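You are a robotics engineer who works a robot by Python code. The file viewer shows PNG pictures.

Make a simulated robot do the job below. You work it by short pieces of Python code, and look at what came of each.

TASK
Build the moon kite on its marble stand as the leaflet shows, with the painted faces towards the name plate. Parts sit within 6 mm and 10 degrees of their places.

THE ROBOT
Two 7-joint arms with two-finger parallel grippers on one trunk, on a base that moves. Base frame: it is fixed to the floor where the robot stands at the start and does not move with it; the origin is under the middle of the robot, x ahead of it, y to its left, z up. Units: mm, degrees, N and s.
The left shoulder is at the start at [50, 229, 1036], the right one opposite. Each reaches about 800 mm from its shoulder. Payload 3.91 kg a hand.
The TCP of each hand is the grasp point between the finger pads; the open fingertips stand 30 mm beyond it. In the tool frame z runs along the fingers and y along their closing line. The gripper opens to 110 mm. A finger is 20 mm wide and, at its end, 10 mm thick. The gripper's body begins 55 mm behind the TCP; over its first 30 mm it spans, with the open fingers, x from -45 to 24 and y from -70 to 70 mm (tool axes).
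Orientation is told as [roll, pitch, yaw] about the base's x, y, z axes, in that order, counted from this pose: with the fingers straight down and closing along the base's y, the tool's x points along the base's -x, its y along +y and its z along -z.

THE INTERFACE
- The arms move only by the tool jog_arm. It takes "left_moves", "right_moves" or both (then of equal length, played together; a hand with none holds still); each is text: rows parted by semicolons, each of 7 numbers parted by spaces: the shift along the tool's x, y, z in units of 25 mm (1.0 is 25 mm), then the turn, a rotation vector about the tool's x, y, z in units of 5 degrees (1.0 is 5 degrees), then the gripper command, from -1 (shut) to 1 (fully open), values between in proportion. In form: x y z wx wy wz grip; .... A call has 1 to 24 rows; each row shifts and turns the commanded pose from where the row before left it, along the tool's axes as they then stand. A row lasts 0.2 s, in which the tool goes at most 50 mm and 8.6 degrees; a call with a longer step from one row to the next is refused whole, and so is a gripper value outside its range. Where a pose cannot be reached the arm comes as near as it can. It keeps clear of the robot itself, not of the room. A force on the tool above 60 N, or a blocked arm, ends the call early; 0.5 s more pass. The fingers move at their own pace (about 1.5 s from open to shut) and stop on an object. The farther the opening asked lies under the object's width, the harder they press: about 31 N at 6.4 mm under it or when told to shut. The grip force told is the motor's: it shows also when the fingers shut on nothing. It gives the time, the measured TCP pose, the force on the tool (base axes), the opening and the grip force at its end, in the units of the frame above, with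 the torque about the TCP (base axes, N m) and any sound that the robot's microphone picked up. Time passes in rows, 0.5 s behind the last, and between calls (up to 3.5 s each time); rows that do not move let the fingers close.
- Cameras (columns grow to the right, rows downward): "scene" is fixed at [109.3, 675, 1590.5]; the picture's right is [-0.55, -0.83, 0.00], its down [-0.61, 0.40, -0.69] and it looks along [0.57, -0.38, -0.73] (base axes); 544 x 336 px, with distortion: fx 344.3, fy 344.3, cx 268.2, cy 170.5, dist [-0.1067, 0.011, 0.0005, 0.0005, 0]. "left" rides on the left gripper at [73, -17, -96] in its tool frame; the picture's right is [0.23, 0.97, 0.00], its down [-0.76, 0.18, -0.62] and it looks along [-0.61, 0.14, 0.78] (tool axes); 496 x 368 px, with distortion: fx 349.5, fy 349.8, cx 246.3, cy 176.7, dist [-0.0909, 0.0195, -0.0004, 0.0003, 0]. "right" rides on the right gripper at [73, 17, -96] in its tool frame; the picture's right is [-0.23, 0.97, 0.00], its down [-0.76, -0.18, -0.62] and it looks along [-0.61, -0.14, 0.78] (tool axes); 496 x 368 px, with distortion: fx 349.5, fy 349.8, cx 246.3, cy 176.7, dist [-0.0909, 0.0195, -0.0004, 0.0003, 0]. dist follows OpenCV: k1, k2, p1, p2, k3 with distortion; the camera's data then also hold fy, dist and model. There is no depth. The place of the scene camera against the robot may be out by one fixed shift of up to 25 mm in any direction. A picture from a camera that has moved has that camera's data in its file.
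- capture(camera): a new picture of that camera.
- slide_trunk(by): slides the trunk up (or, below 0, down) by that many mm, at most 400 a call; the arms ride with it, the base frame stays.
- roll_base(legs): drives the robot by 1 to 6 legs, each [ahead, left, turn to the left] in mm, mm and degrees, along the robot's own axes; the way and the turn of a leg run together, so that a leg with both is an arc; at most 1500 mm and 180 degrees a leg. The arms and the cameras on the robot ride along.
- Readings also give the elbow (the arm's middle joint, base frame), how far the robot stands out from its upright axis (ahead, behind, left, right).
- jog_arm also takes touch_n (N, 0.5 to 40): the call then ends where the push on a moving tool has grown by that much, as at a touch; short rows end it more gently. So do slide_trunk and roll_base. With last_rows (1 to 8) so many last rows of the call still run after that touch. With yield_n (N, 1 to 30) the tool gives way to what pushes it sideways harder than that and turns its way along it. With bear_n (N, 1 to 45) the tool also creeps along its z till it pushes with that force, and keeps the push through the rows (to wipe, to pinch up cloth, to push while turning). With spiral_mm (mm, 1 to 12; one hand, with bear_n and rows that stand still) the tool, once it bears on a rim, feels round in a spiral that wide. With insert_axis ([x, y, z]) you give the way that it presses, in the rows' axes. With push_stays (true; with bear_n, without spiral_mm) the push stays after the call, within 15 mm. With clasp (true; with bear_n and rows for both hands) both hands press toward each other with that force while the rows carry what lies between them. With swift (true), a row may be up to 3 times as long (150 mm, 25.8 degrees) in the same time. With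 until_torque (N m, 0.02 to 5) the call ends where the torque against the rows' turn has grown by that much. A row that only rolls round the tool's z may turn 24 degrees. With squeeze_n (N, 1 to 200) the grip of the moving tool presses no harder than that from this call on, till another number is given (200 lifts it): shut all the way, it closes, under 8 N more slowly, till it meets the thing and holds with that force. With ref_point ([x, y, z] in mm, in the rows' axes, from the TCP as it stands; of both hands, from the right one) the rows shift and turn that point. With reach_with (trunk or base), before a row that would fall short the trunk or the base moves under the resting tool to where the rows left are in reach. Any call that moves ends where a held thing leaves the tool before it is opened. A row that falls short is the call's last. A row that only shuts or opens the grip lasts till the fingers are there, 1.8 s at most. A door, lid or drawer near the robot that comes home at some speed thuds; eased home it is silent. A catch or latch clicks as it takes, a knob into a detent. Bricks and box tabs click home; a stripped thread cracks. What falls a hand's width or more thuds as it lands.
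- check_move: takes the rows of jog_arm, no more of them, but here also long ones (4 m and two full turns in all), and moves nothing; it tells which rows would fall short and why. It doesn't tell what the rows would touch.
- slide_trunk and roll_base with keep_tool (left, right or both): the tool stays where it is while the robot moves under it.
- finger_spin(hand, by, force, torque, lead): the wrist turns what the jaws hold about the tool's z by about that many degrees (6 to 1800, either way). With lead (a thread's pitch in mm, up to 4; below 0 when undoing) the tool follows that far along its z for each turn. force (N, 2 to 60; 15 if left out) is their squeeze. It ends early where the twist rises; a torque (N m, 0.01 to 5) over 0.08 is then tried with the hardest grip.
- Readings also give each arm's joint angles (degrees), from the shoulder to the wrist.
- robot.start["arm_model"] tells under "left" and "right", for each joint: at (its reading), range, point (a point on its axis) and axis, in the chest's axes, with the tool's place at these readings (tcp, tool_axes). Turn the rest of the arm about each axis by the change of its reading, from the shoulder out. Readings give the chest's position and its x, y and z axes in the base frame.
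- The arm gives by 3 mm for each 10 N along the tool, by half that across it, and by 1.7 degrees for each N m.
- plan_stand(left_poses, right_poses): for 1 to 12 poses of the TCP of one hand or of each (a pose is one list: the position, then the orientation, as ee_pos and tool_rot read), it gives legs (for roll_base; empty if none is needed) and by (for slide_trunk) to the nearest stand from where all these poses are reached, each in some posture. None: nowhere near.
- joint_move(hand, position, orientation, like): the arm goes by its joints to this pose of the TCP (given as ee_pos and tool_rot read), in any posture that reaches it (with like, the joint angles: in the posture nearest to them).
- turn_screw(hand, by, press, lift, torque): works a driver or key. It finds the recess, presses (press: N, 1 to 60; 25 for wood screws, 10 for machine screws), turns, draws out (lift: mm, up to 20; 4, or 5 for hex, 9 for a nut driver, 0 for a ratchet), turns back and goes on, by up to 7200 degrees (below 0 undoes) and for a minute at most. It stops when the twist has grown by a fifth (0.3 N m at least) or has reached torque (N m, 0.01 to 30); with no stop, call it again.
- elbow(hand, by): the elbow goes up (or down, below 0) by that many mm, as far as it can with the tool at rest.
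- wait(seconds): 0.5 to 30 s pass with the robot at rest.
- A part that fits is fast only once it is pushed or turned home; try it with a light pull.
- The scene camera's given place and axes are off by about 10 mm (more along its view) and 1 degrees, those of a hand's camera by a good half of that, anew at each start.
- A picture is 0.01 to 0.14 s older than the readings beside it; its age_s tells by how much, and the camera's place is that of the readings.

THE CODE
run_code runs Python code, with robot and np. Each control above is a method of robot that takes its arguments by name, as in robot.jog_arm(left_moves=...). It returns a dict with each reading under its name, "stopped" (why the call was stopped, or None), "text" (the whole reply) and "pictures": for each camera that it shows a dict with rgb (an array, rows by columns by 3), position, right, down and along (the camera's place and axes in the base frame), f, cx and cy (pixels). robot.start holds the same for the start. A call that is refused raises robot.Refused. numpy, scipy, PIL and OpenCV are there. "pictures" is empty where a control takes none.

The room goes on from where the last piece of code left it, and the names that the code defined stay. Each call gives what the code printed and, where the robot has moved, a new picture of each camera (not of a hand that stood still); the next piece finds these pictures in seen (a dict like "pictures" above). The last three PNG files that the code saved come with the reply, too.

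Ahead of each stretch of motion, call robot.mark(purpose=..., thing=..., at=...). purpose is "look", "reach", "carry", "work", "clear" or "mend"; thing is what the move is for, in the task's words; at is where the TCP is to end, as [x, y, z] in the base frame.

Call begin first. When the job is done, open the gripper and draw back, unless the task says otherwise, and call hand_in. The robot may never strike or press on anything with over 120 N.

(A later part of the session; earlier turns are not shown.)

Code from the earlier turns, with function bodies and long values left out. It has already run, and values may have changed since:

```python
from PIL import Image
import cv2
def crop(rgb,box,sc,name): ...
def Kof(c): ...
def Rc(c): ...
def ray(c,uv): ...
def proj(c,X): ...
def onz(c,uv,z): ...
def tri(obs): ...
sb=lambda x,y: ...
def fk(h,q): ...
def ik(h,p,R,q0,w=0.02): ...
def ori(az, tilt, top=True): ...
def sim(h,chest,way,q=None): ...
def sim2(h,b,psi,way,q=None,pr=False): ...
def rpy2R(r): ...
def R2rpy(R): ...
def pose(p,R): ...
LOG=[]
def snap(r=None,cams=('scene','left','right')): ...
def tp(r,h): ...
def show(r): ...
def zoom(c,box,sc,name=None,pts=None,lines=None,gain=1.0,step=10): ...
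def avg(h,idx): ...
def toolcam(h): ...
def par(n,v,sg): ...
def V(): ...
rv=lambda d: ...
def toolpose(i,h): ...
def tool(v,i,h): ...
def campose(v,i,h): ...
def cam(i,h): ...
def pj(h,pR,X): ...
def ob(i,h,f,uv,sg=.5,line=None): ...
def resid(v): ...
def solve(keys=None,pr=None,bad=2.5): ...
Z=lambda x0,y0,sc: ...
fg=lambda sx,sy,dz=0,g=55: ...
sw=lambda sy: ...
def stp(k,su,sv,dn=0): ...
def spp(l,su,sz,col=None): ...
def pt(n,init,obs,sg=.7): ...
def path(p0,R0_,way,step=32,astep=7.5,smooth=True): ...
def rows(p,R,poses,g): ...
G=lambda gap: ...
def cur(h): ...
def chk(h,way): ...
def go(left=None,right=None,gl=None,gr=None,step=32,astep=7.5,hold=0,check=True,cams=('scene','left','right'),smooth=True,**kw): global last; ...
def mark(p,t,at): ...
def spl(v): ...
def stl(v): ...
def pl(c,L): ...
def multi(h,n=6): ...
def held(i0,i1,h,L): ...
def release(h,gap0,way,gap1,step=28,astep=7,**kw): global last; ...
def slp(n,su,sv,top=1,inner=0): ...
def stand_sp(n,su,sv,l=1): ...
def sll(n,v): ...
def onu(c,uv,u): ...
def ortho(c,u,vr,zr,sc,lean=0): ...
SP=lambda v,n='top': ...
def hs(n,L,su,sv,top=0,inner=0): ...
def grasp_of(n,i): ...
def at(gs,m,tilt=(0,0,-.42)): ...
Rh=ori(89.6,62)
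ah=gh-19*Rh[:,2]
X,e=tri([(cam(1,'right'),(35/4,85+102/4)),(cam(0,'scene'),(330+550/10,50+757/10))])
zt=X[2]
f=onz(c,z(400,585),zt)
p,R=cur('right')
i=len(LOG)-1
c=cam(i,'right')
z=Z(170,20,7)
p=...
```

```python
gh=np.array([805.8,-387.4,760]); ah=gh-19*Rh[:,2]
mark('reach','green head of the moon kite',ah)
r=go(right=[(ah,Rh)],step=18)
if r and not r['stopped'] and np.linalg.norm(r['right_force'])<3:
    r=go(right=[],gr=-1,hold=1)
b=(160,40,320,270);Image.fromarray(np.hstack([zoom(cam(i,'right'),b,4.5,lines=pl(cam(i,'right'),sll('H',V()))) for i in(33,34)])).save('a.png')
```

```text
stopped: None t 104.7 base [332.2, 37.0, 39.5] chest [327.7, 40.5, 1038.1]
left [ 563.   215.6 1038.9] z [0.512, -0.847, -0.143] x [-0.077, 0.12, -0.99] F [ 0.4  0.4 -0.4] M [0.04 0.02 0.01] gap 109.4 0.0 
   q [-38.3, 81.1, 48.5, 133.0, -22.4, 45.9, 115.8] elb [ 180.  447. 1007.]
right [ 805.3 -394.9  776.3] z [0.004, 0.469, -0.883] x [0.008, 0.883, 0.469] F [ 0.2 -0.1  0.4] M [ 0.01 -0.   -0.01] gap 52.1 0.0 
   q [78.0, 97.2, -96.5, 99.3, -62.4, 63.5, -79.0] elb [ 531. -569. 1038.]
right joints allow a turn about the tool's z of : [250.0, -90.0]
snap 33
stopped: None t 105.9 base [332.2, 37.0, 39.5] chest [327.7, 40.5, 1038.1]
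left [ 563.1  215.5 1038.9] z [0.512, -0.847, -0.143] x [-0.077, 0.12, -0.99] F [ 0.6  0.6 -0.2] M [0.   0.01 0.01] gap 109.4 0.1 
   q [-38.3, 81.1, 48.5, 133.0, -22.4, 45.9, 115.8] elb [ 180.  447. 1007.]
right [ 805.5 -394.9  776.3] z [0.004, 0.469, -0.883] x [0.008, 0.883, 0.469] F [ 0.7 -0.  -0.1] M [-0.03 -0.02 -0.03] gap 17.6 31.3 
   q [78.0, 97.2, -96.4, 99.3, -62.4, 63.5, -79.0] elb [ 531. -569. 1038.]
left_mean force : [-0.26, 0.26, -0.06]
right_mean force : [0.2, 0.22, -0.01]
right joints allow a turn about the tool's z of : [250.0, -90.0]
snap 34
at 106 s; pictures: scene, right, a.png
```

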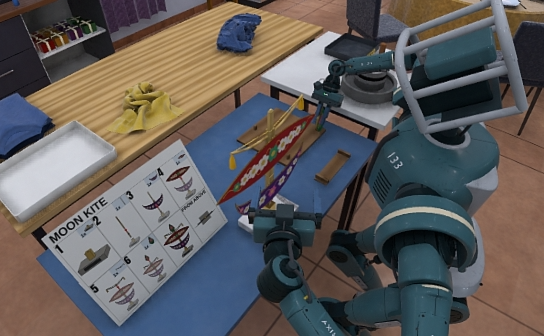

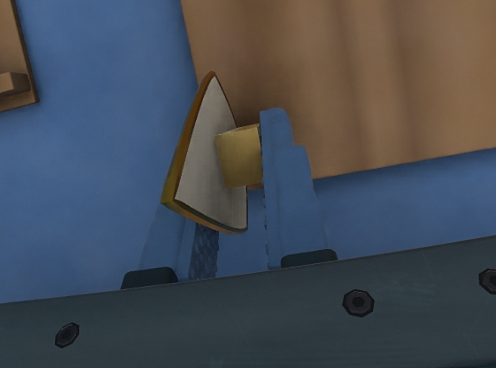

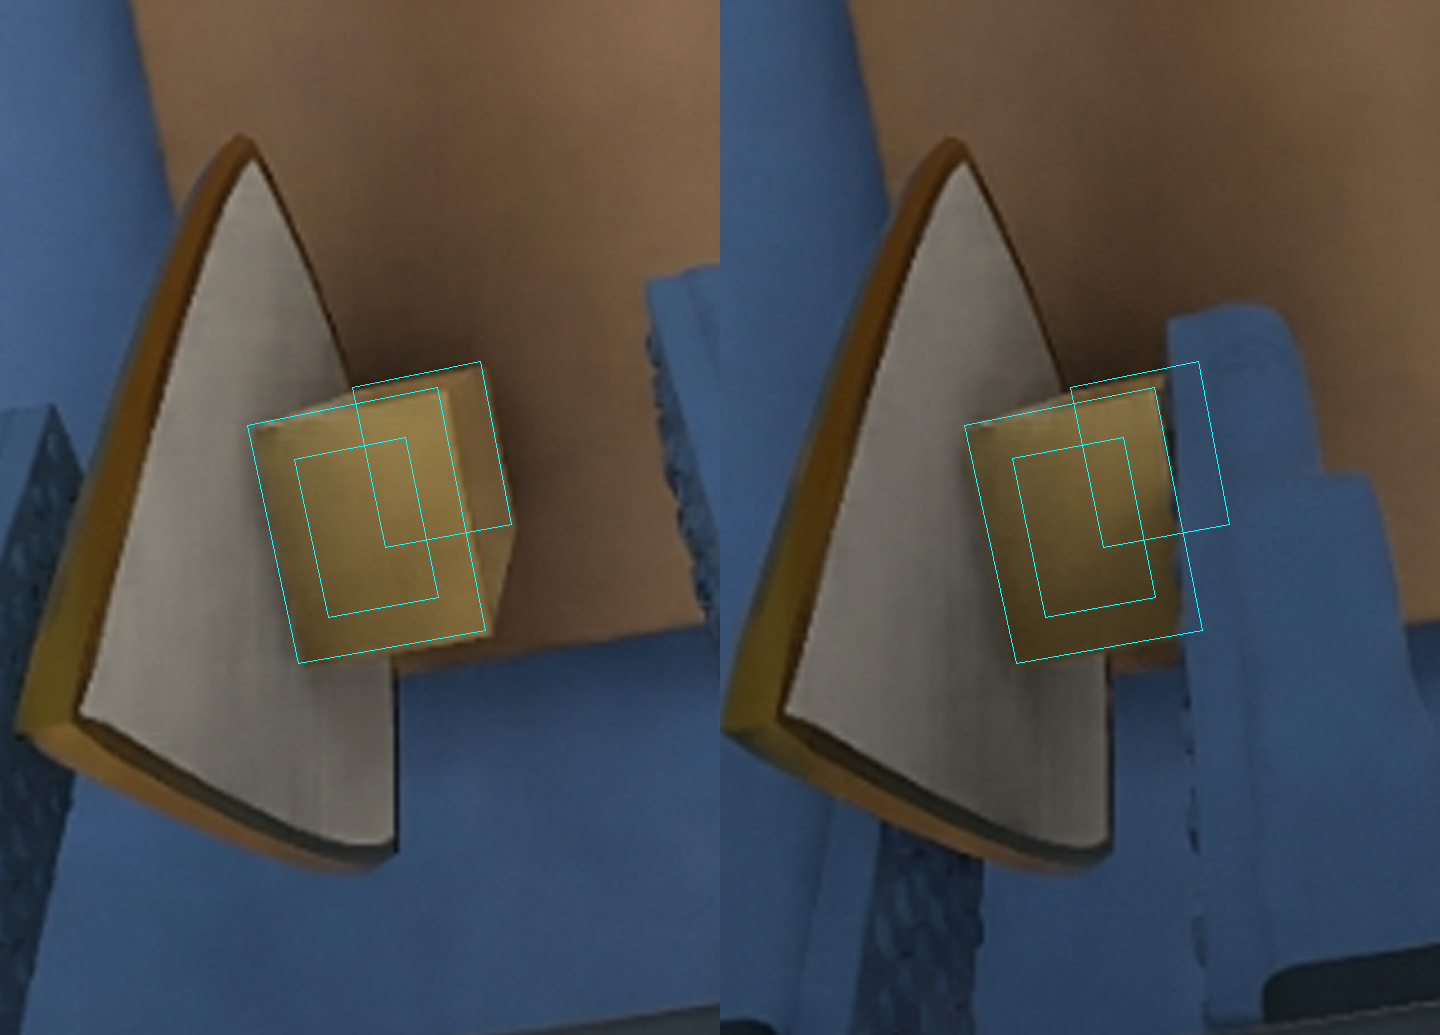

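```python
p,R=cur('right');print(p)
mark('carry','green head onto the spine',(706,65,1128))
r=go(right=[(p+[0,0,42],R)],step=12,cams=('right',))
if r and not r['stopped'] and r['right_finger_gap']>15 and np.linalg.norm(r['right_force'])<3:
    r=go(right=[((805,-385,850),Rh),((805,-270,985),Rh),((778,-20,1192),Rh),((745,50,1204),Rh),((706.3,65.5,1198),Rh)],step=33)
i=len(LOG)-1
for h in('right','left','scene'): LOG[i][h]['rgb']=multi(h)
v=V();HL=held(34,i,'right',sll('H',v));print(HL[0][:4].mean(0),HL[1][:4].mean(0),toolpose(i,'right')[0])
c=cam(i,'left');b=(225,100,315,220);Image.fromarray(np.hstack([zoom(c,b,8),zoom(c,b,8,lines=pl(c,HL+SP(v)))])).save('a.png')
c=cam(i,'scene');b=(245,55,295,130);Image.fromarray(np.hstack([zoom(c,b,12),zoom(c,b,12,lines=pl(c,HL+SP(v)))])).save('b.png')
```

```text
[ 805.81 -395.2   776.45]
stopped: None t 107.2 base [332.2, 37.0, 39.5] chest [327.7, 40.5, 1038.1]
left [ 563.   215.5 1038.9] z [0.512, -0.847, -0.143] x [-0.077, 0.12, -0.99] F [ 0.4 -0.1 -0.3] M [-0.02 -0.02  0.01] gap 109.4 0.1 
   q [-38.3, 81.1, 48.5, 133.0, -22.4, 45.9, 115.8] elb [ 180.  447. 1007.]
right [ 805.5 -394.1  819. ] z [0.001, 0.471, -0.882] x [0.009, 0.882, 0.471] F [-0.  -0.3  0.8] M [0.01 0.03 0.01] gap 17.5 31.2 
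   q [80.0, 99.2, -90.7, 101.1, -63.0, 70.5, -75.2] elb [ 526. -575. 1043.]
right joints allow a turn about the tool's z of : [250.0, -90.0]
snap 35
stopped: None t 112.0 base [332.2, 37.0, 39.5] chest [328.6, 39.6, 1036.7]
left [ 563.1  215.5 1038.9] z [0.512, -0.847, -0.143] x [-0.077, 0.12, -0.99] F [ 0.2  0.3 -0.4] M [ 0.01 -0.01  0.03] gap 109.4 0.0 
   q [-38.2, 81.2, 48.7, 133.0, -22.4, 45.9, 116.0] elb [ 183.  447. 1004.]
right [ 705.4   64.4 1198.3] z [0.006, 0.469, -0.883] x [0.005, 0.883, 0.469] F [ 0.6 -0.5 -0.1] M [-0.02 -0.02 -0.01] gap 17.5 30.7 
   q [121.8, 20.5, -69.9, 82.5, -62.9, 93.7, 5.3] elb [ 711. -278. 1200.]
right joints allow a turn about the tool's z of : [210.0, -180.0]
snap 36
[ 706.92   73.09 1132.05] [ 706.62   72.8  1193.75] [ 705.22   65.12 1197.13]
at 112 s; pictures: scene, right, a.png, b.png
```

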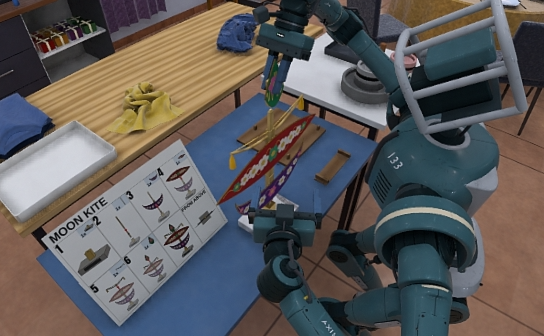

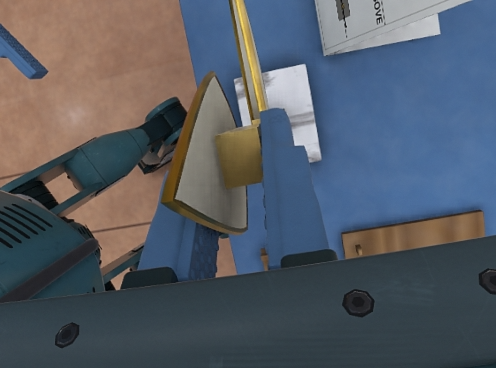

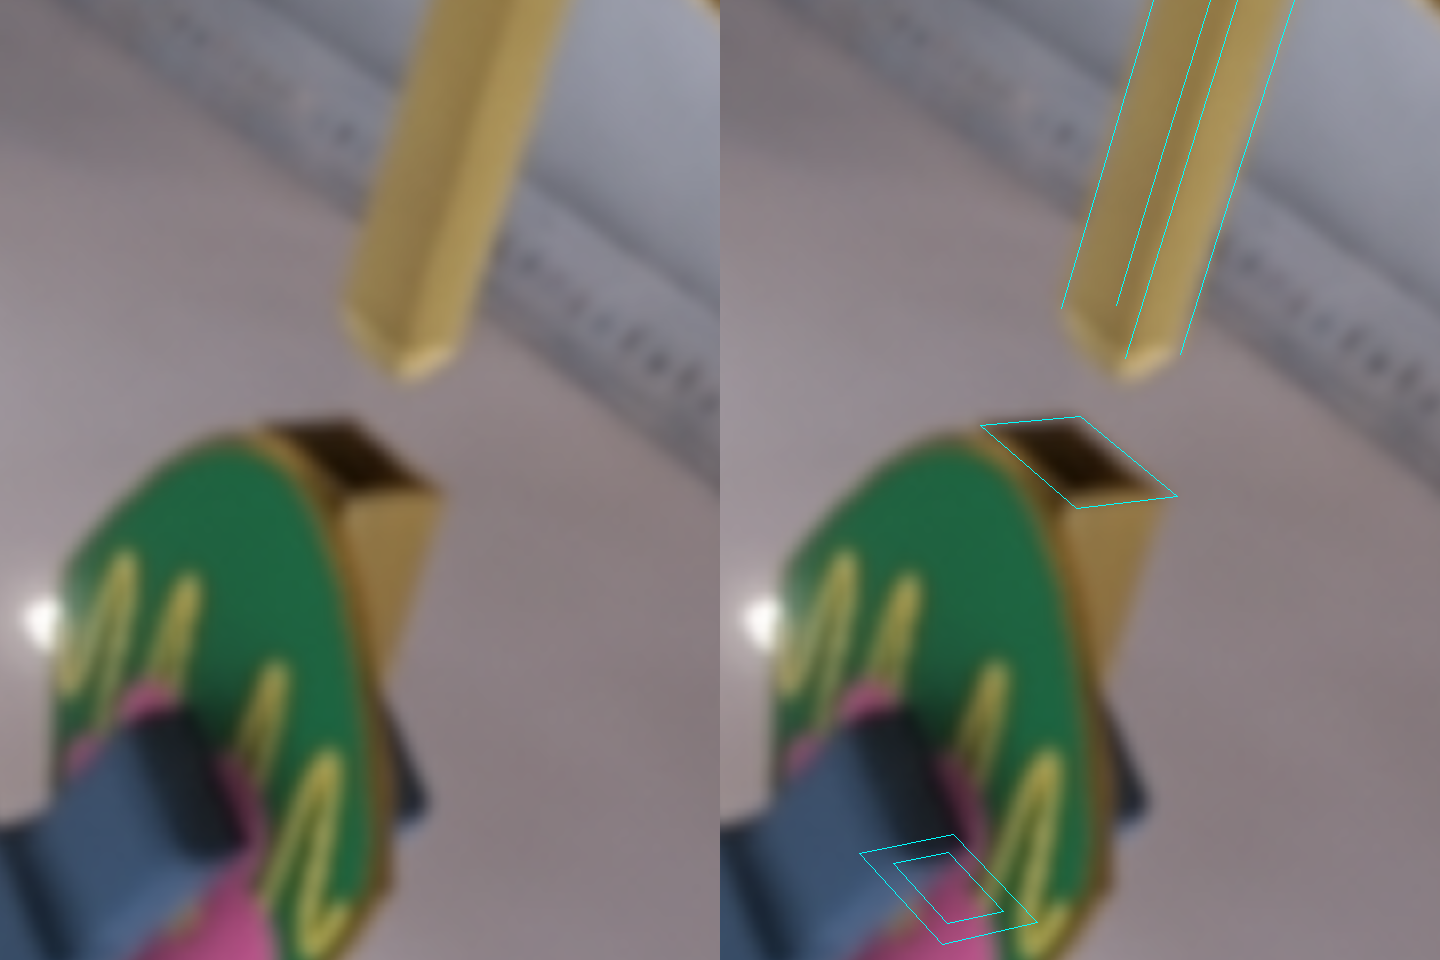

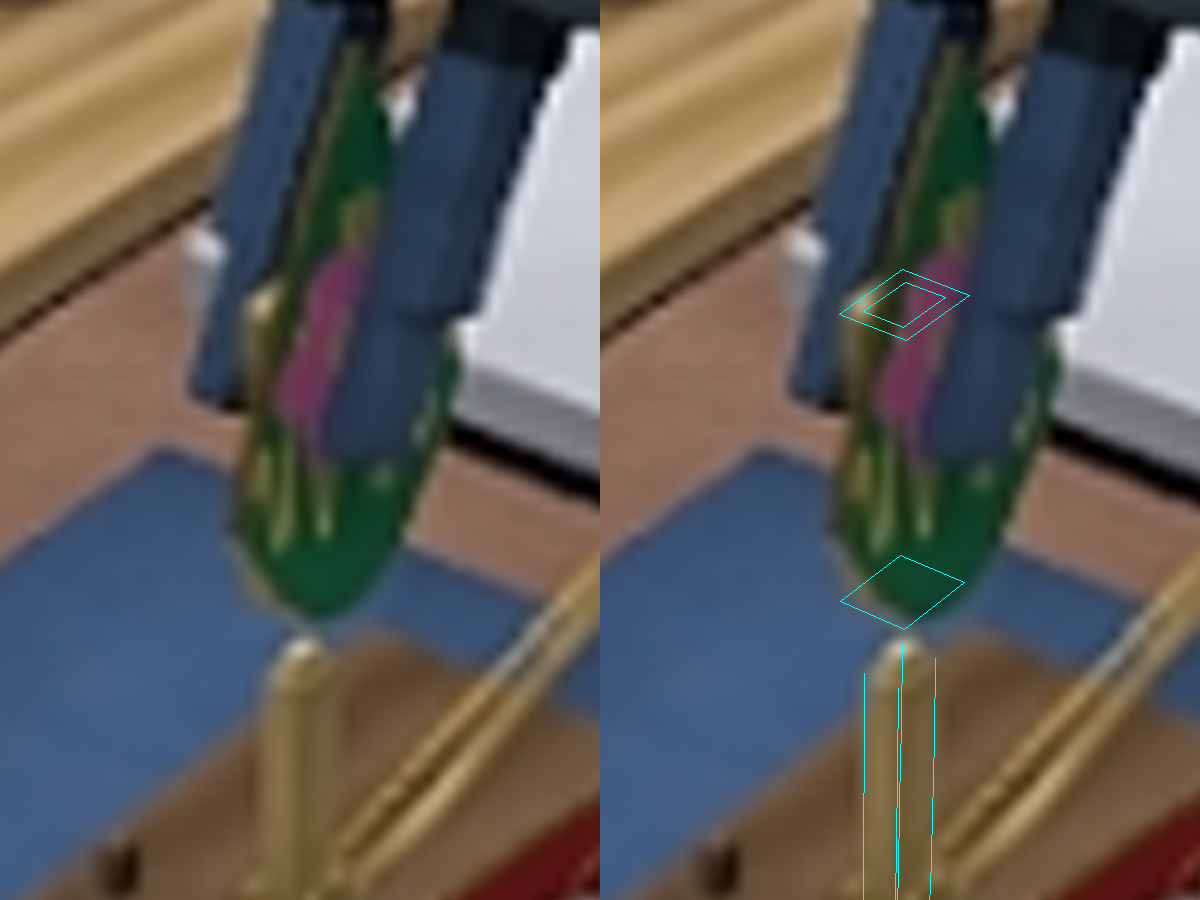

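```python
par('hH',[706.4,72.6,1132,.25,-.1,-.4],np.array([5,5,5,.4,.4,.4]))
gs=grasp_of('hH',36);tl=(0,-.5,-.42)
r=go(right=[at(gs,(707.4,73.1,1127),tl),at(gs,(707.8,73.1,1105),tl),at(gs,(709,73.2,1052),tl)],step=4.5,smooth=False,touch_n=3.5)
p,R=cur('right');print('mouth',p-R@gs[1].T@gs[0])
zoom(LOG[-1]['left'],(200,20,380,240),5,'a.png');
```

```text
stopped: stopped in row 18 (right hand): the force on the tool changed by as much as was asked; the commanded pose now lies on the row's line, as far along as the tool got t 116.0 base [332.2, 37.0, 39.5] chest [329.1, 39.4, 1037.5]
left [ 563.   215.4 1038.9] z [0.511, -0.848, -0.143] x [-0.077, 0.12, -0.99] F [-0.1  0.9 -0.7] M [ 0.01 -0.    0.01] gap 109.4 0.1 
   q [-38.3, 81.1, 48.5, 133.0, -22.4, 45.9, 115.7] elb [ 178.  448. 1006.]
right [ 707.6   65.5 1128.2] z [0.01, 0.465, -0.885] x [0.002, 0.885, 0.465] F [-0.3 -0.4  0.5] M [ 0.05 -0.03  0.03] gap 17.5 30.7 
   q [115.7, 25.1, -73.6, 94.7, -66.9, 86.0, 8.1] elb [ 728. -292. 1167.]
right joints allow a turn about the tool's z of : [210.0, -180.0]
stopped in row 18 (right hand) : the force on the tool changed by as much as was asked; the commanded pose now lies on the row's line, as far along as the tool got
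snap 37
mouth [ 708.99   72.18 1062.54]
at 116 s; pictures: scene, right, a.png
```

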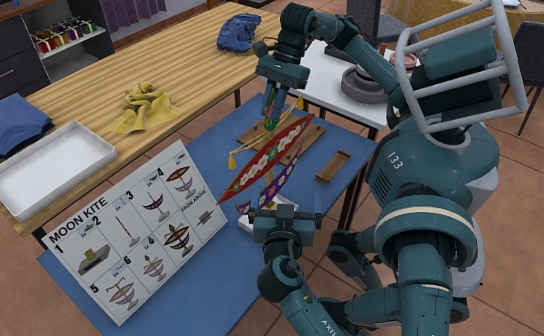

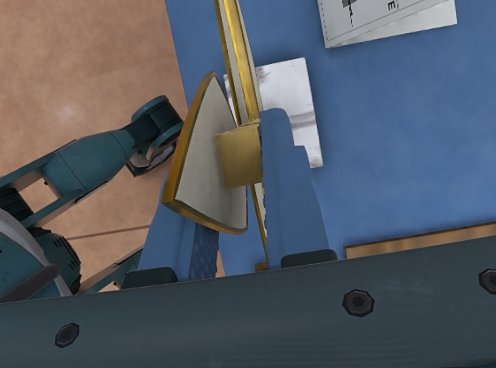

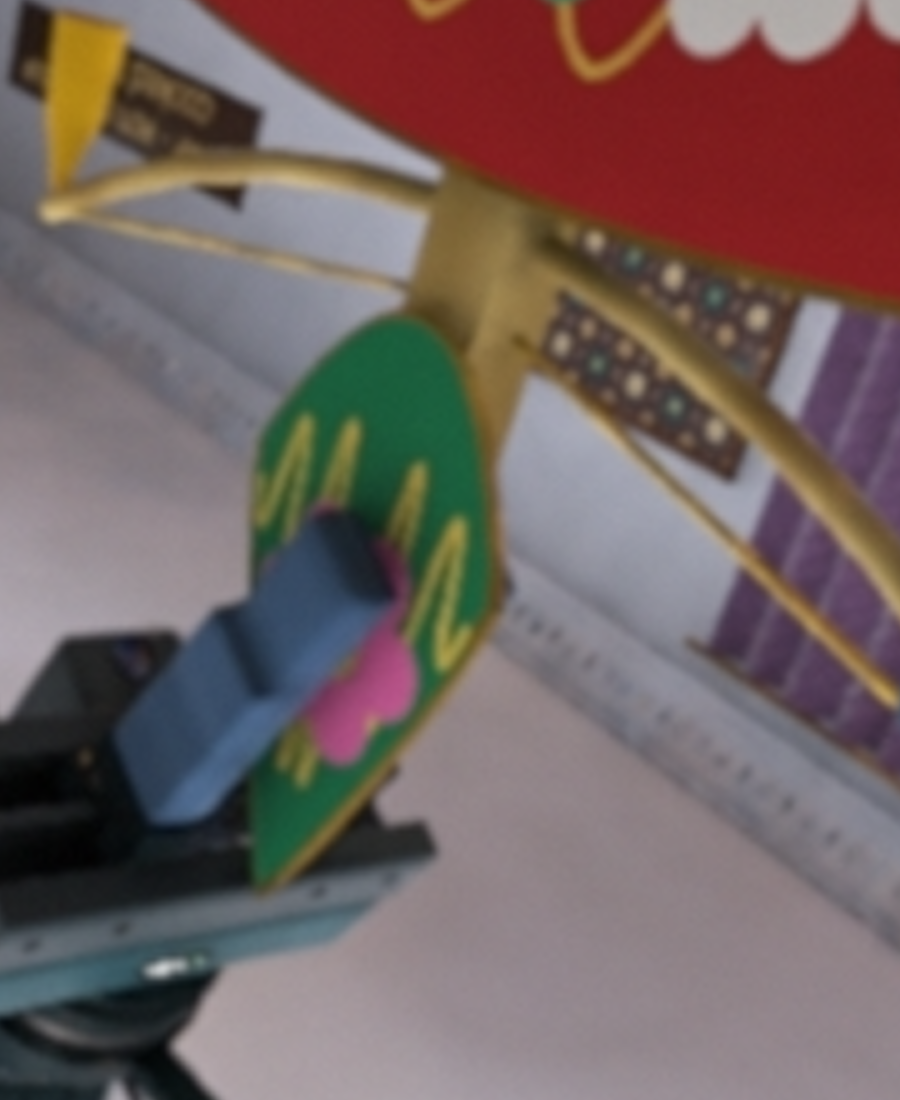

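```python
p,R=cur('right')
mark('clear','green head',(815,-110,1180))
r=release('right',40,[(p-65*R[:,2]+[0,-12,0],R),((815,-110,1180),ori(102,28))],110)
i=len(LOG)-1
for h in('right','left','scene'): LOG[i][h]['rgb']=multi(h)
v=V();c=cam(i,'right')
def ring(z_):
    b=v['st'][:3]-[0,0,22];m=b+(v['top']-b)*(z_-b[2])/(v['top'][2]-b[2]); return [m+[7.5*a,9.5*b_,0] for a,b_ in((1,1),(1,-1),(-1,-1))]
b=(110,0,290,240);Image.fromarray(np.hstack([zoom(c,b,4.4),zoom(c,b,4.4,lines=pl(c,stl(v)+[ring(z_) for z_ in(801,901,1036,1061)]))])).save('a.png')
Image.fromarray(cv2.resize(LOG[i]['left']['rgb'][::-1,::-1],None,fx=2,fy=2,interpolation=cv2.INTER_CUBIC)).save('b.png')
zoom(cam(i,'scene'),(190,60,370,250),5,'c.png');
```

```text
stopped: None t 119.3 base [332.2, 37.0, 39.5] chest [329.1, 39.5, 1038.0]
left [ 563.   215.5 1039. ] z [0.51, -0.849, -0.143] x [-0.077, 0.12, -0.99] F [-0.2  0.2  0. ] M [-0.03  0.03 -0.01] gap 109.4 0.1 
   q [-38.3, 81.1, 48.4, 133.0, -22.5, 45.9, 115.6] elb [ 181.  446. 1006.]
right [ 816.1 -111.2 1180.1] z [-0.179, 0.865, -0.469] x [-0.097, 0.459, 0.883] F [0.1 0.4 0.5] M [-0.   -0.01 -0.01] gap 109.8 0.0 
   q [95.5, 56.0, -52.6, 88.9, -46.3, 82.2, -33.4] elb [ 706. -445. 1068.]
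right joints allow a turn about the tool's z of : [220.0, -150.0]
snap 38
at 119 s; pictures: scene, right, a.png, b.png, c.png
```

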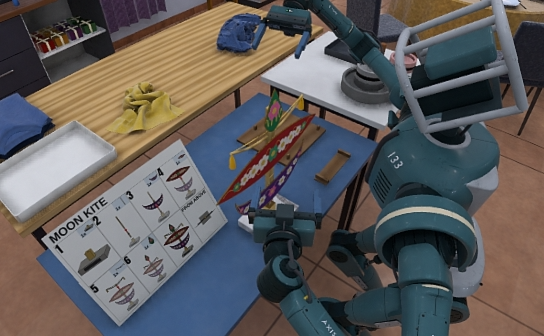

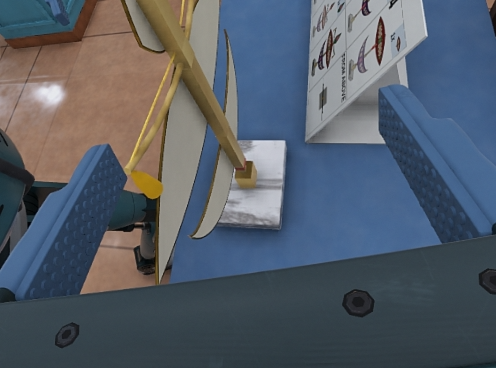

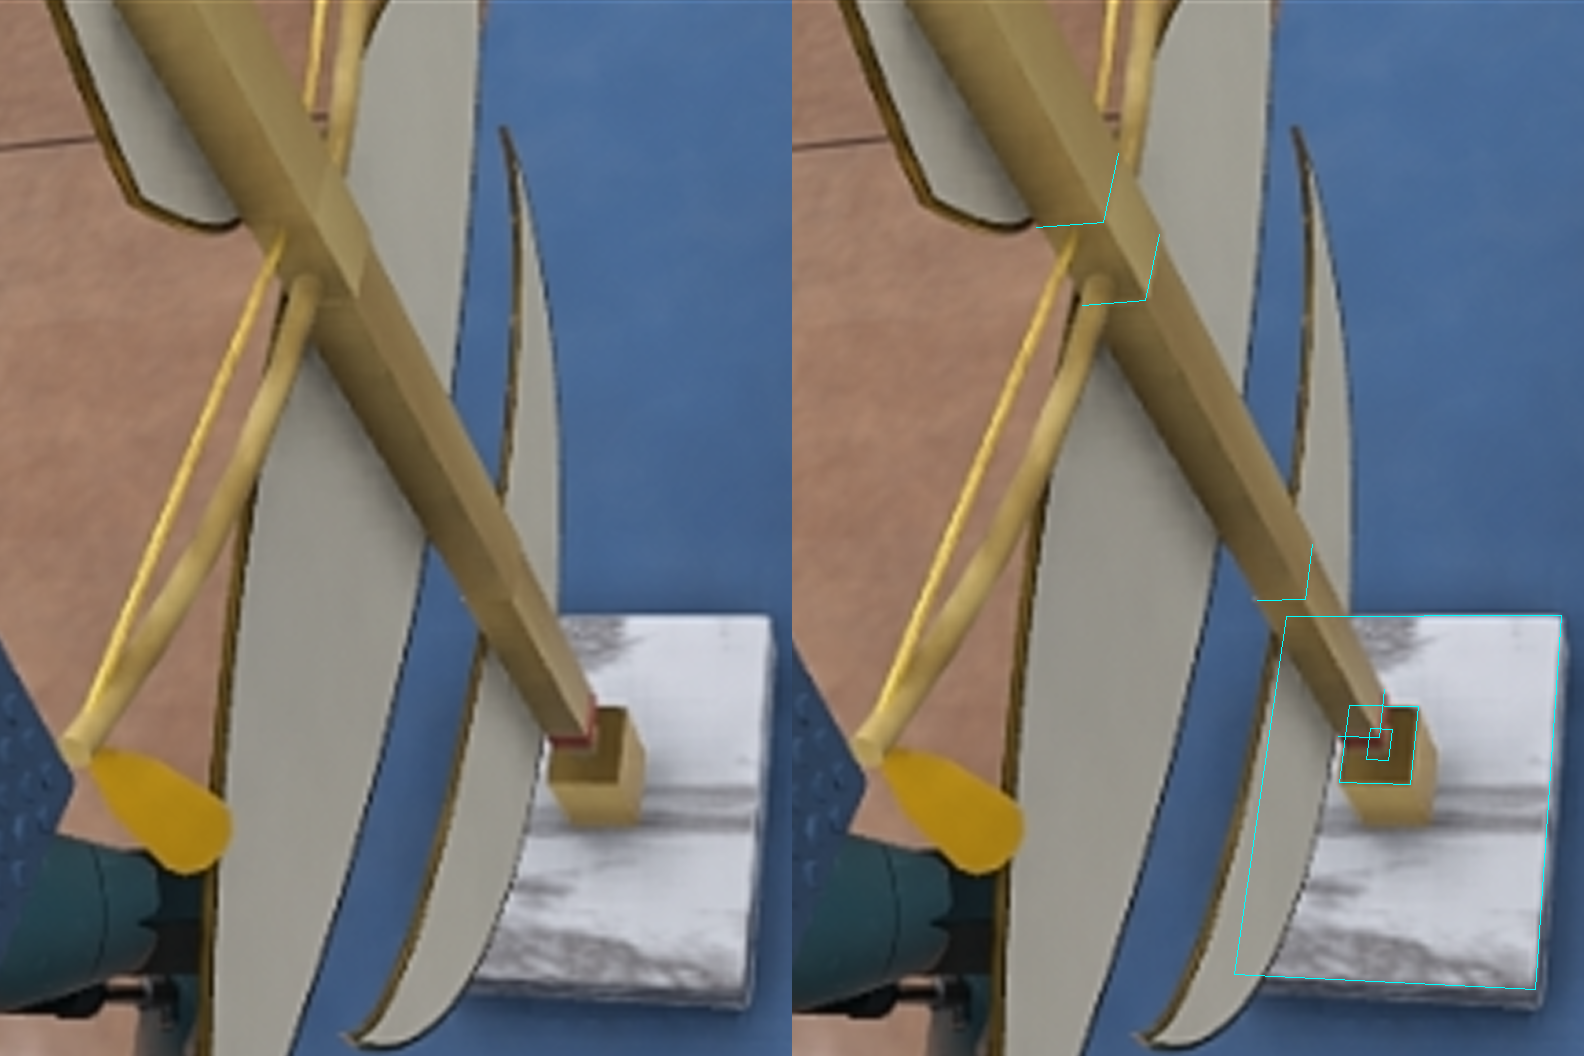

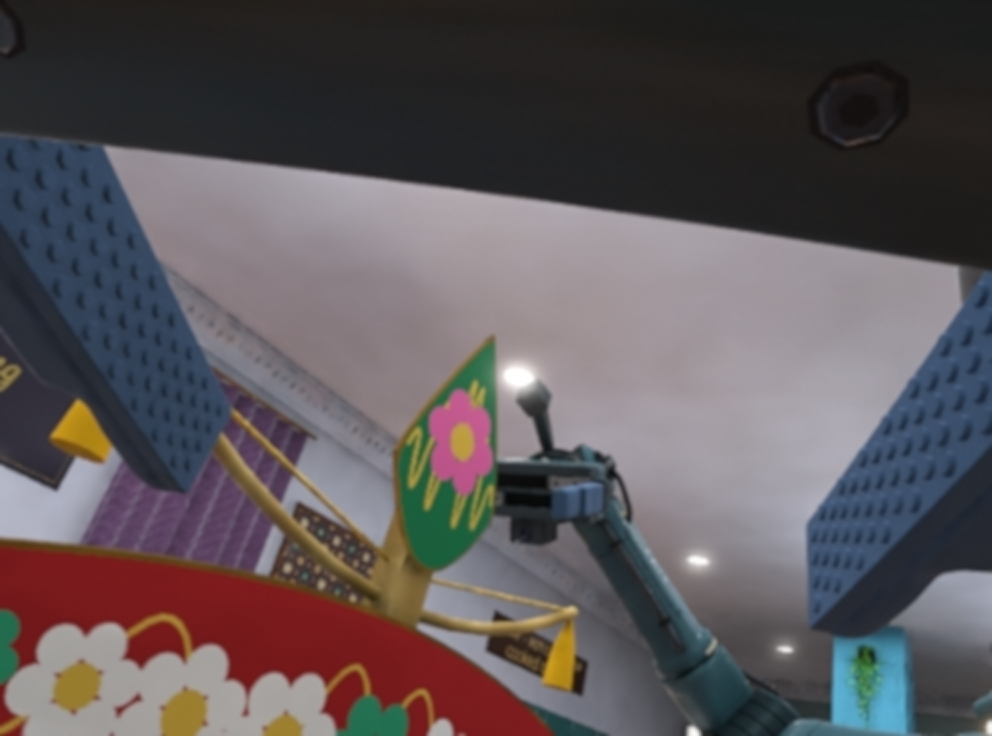

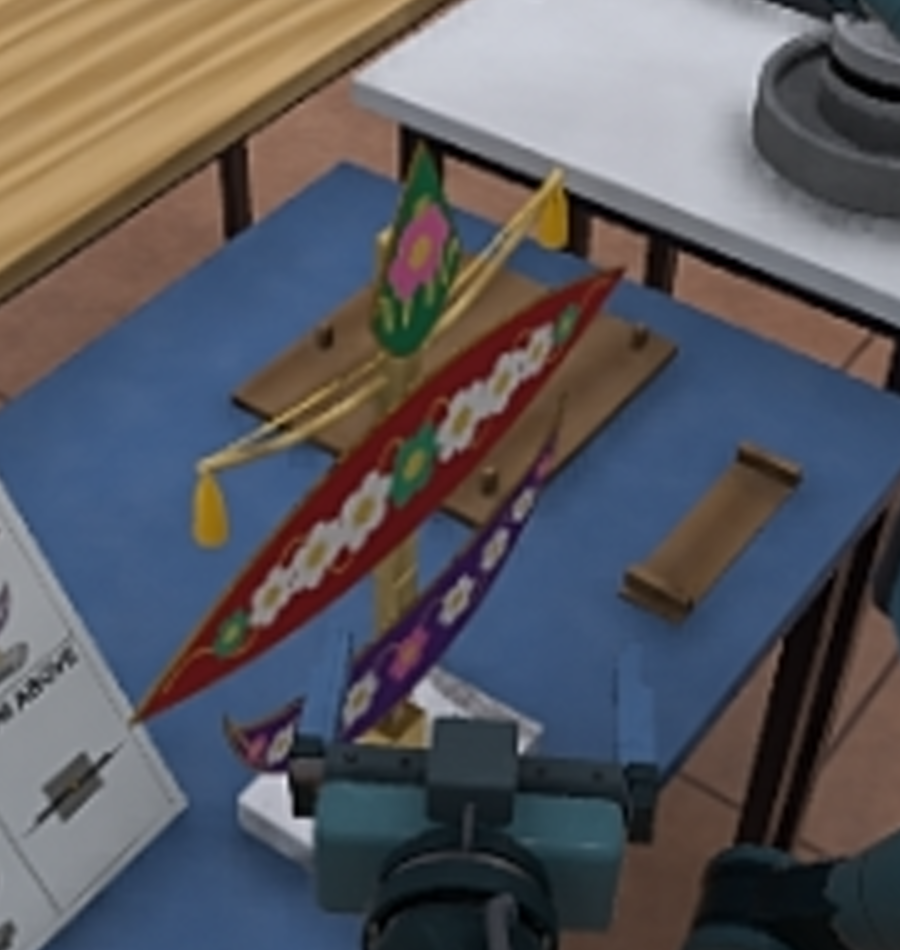

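```python
c=cam(38,'right');sc_=cam(38,'scene');z=Z(110,0,4.4);zs=Z(190,60,5);v=V()
ref=onz(c,z(617,783),v['st'][2])-stp(0,1,-1)(v);print('stand shift',ref)
for n,uv,h in [('crescent foot',(589,736),801),('wing foot',(512,598),901),('bow foot',(356,298),1036),('head foot',(313,221),1061)]:
    print(n,(onz(c,z(*uv),h)-[7.5,-9.5,0]-v['st'][:3])[:2])
def ang(a,b):
    d=a-b; return 'yaw %.1f roll %.1f'%(np.degrees(np.arctan2(-d[0],d[1]))-v['st'][3],np.degrees(np.arctan2(d[2],d[1])))
a=tri([(c,z(502,126)),(sc_,zs(224,716))]);b=tri([(c,z(343,1037)),(sc_,zs(565,396))]);print('crescent',a,b,ang(a[0],b[0]))
print('wing',ang(onz(sc_,zs(131,723),988),onz(sc_,zs(626,268),988)).split(' roll')[0],'bow',ang(onz(sc_,zs(203,466),1084),onz(sc_,zs(559,173),1084)).split(' roll')[0])
print('spine lean deg',np.degrees(np.arctan2(v['st'][0]-v['top'][0],v['top'][2]-751)),'tip offset',(v['top']-v['st'][:3])[:2])
Image.fromarray(np.vstack([cv2.resize(LOG[i]['scene']['rgb'],None,fx=2,fy=2,interpolation=cv2.INTER_CUBIC) for i in(0,38)])).save('a.png')
```

```text
stand shift [-0.3   0.24  0.  ]
crescent foot [0.07 0.3 ]
wing foot [-2.64  0.37]
bow foot [-3.87  0.72]
head foot [-4.39  0.2 ]
crescent (array([702.9, 223.3, 931.7]), [0.6, 0.6]) (array([698. , -76.3, 929.5]), [0.2, 0.2]) yaw -0.5 roll 0.4
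wing yaw -0.3 bow yaw -0.3
spine lean deg 0.9048017395370774 tip offset [-5.75  0.13]
at 119 s; pictures: a.png
```

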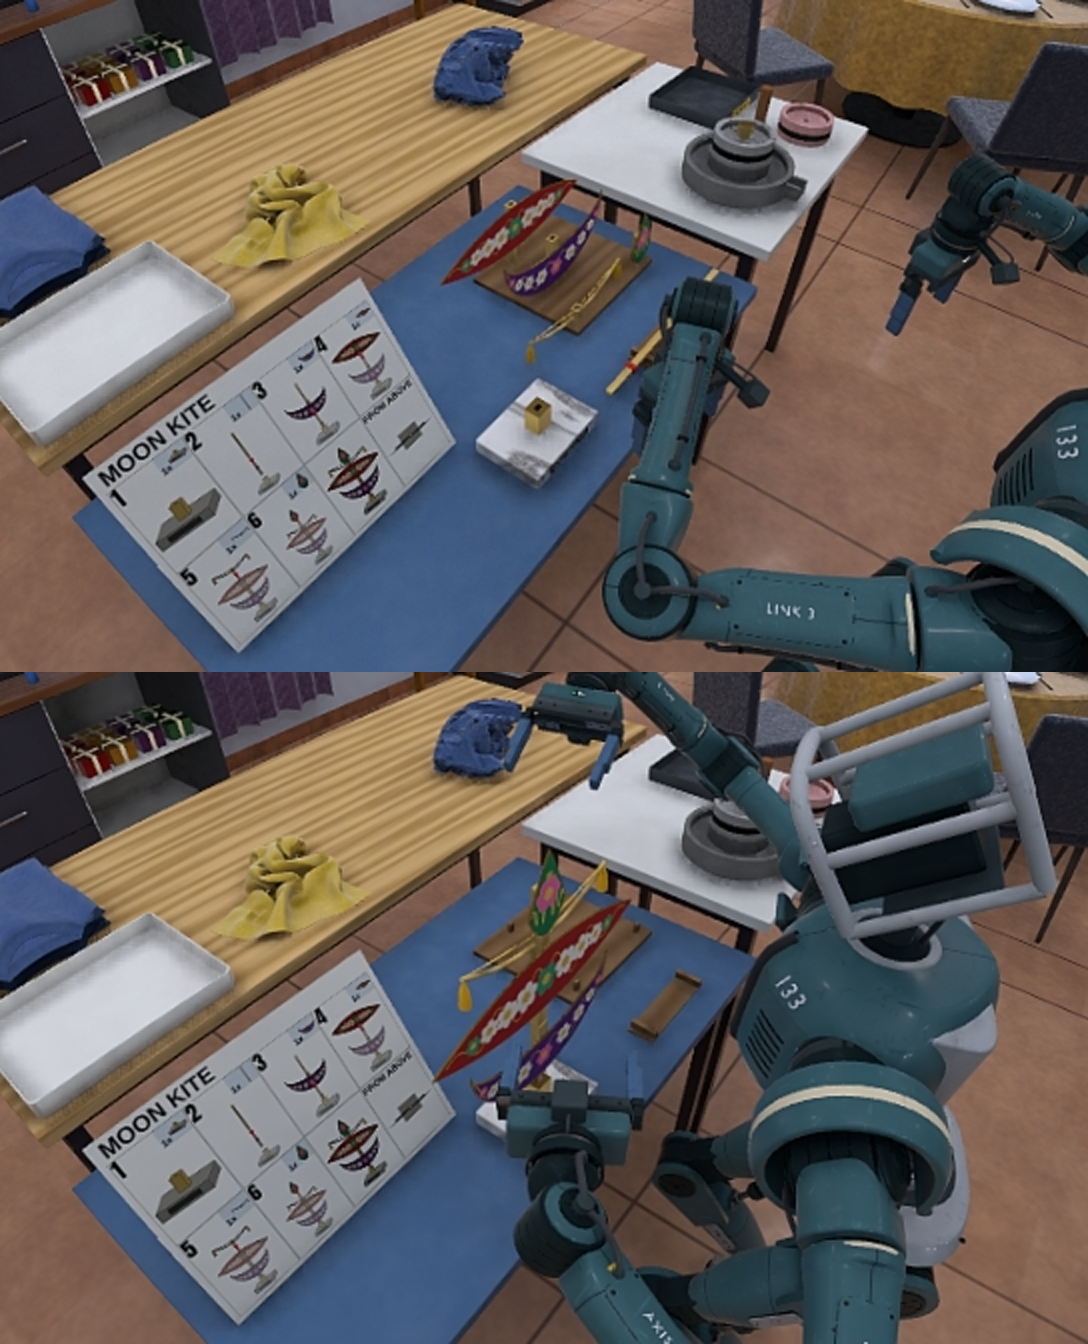

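Request:
hand_in()

```text
Handed in.
```

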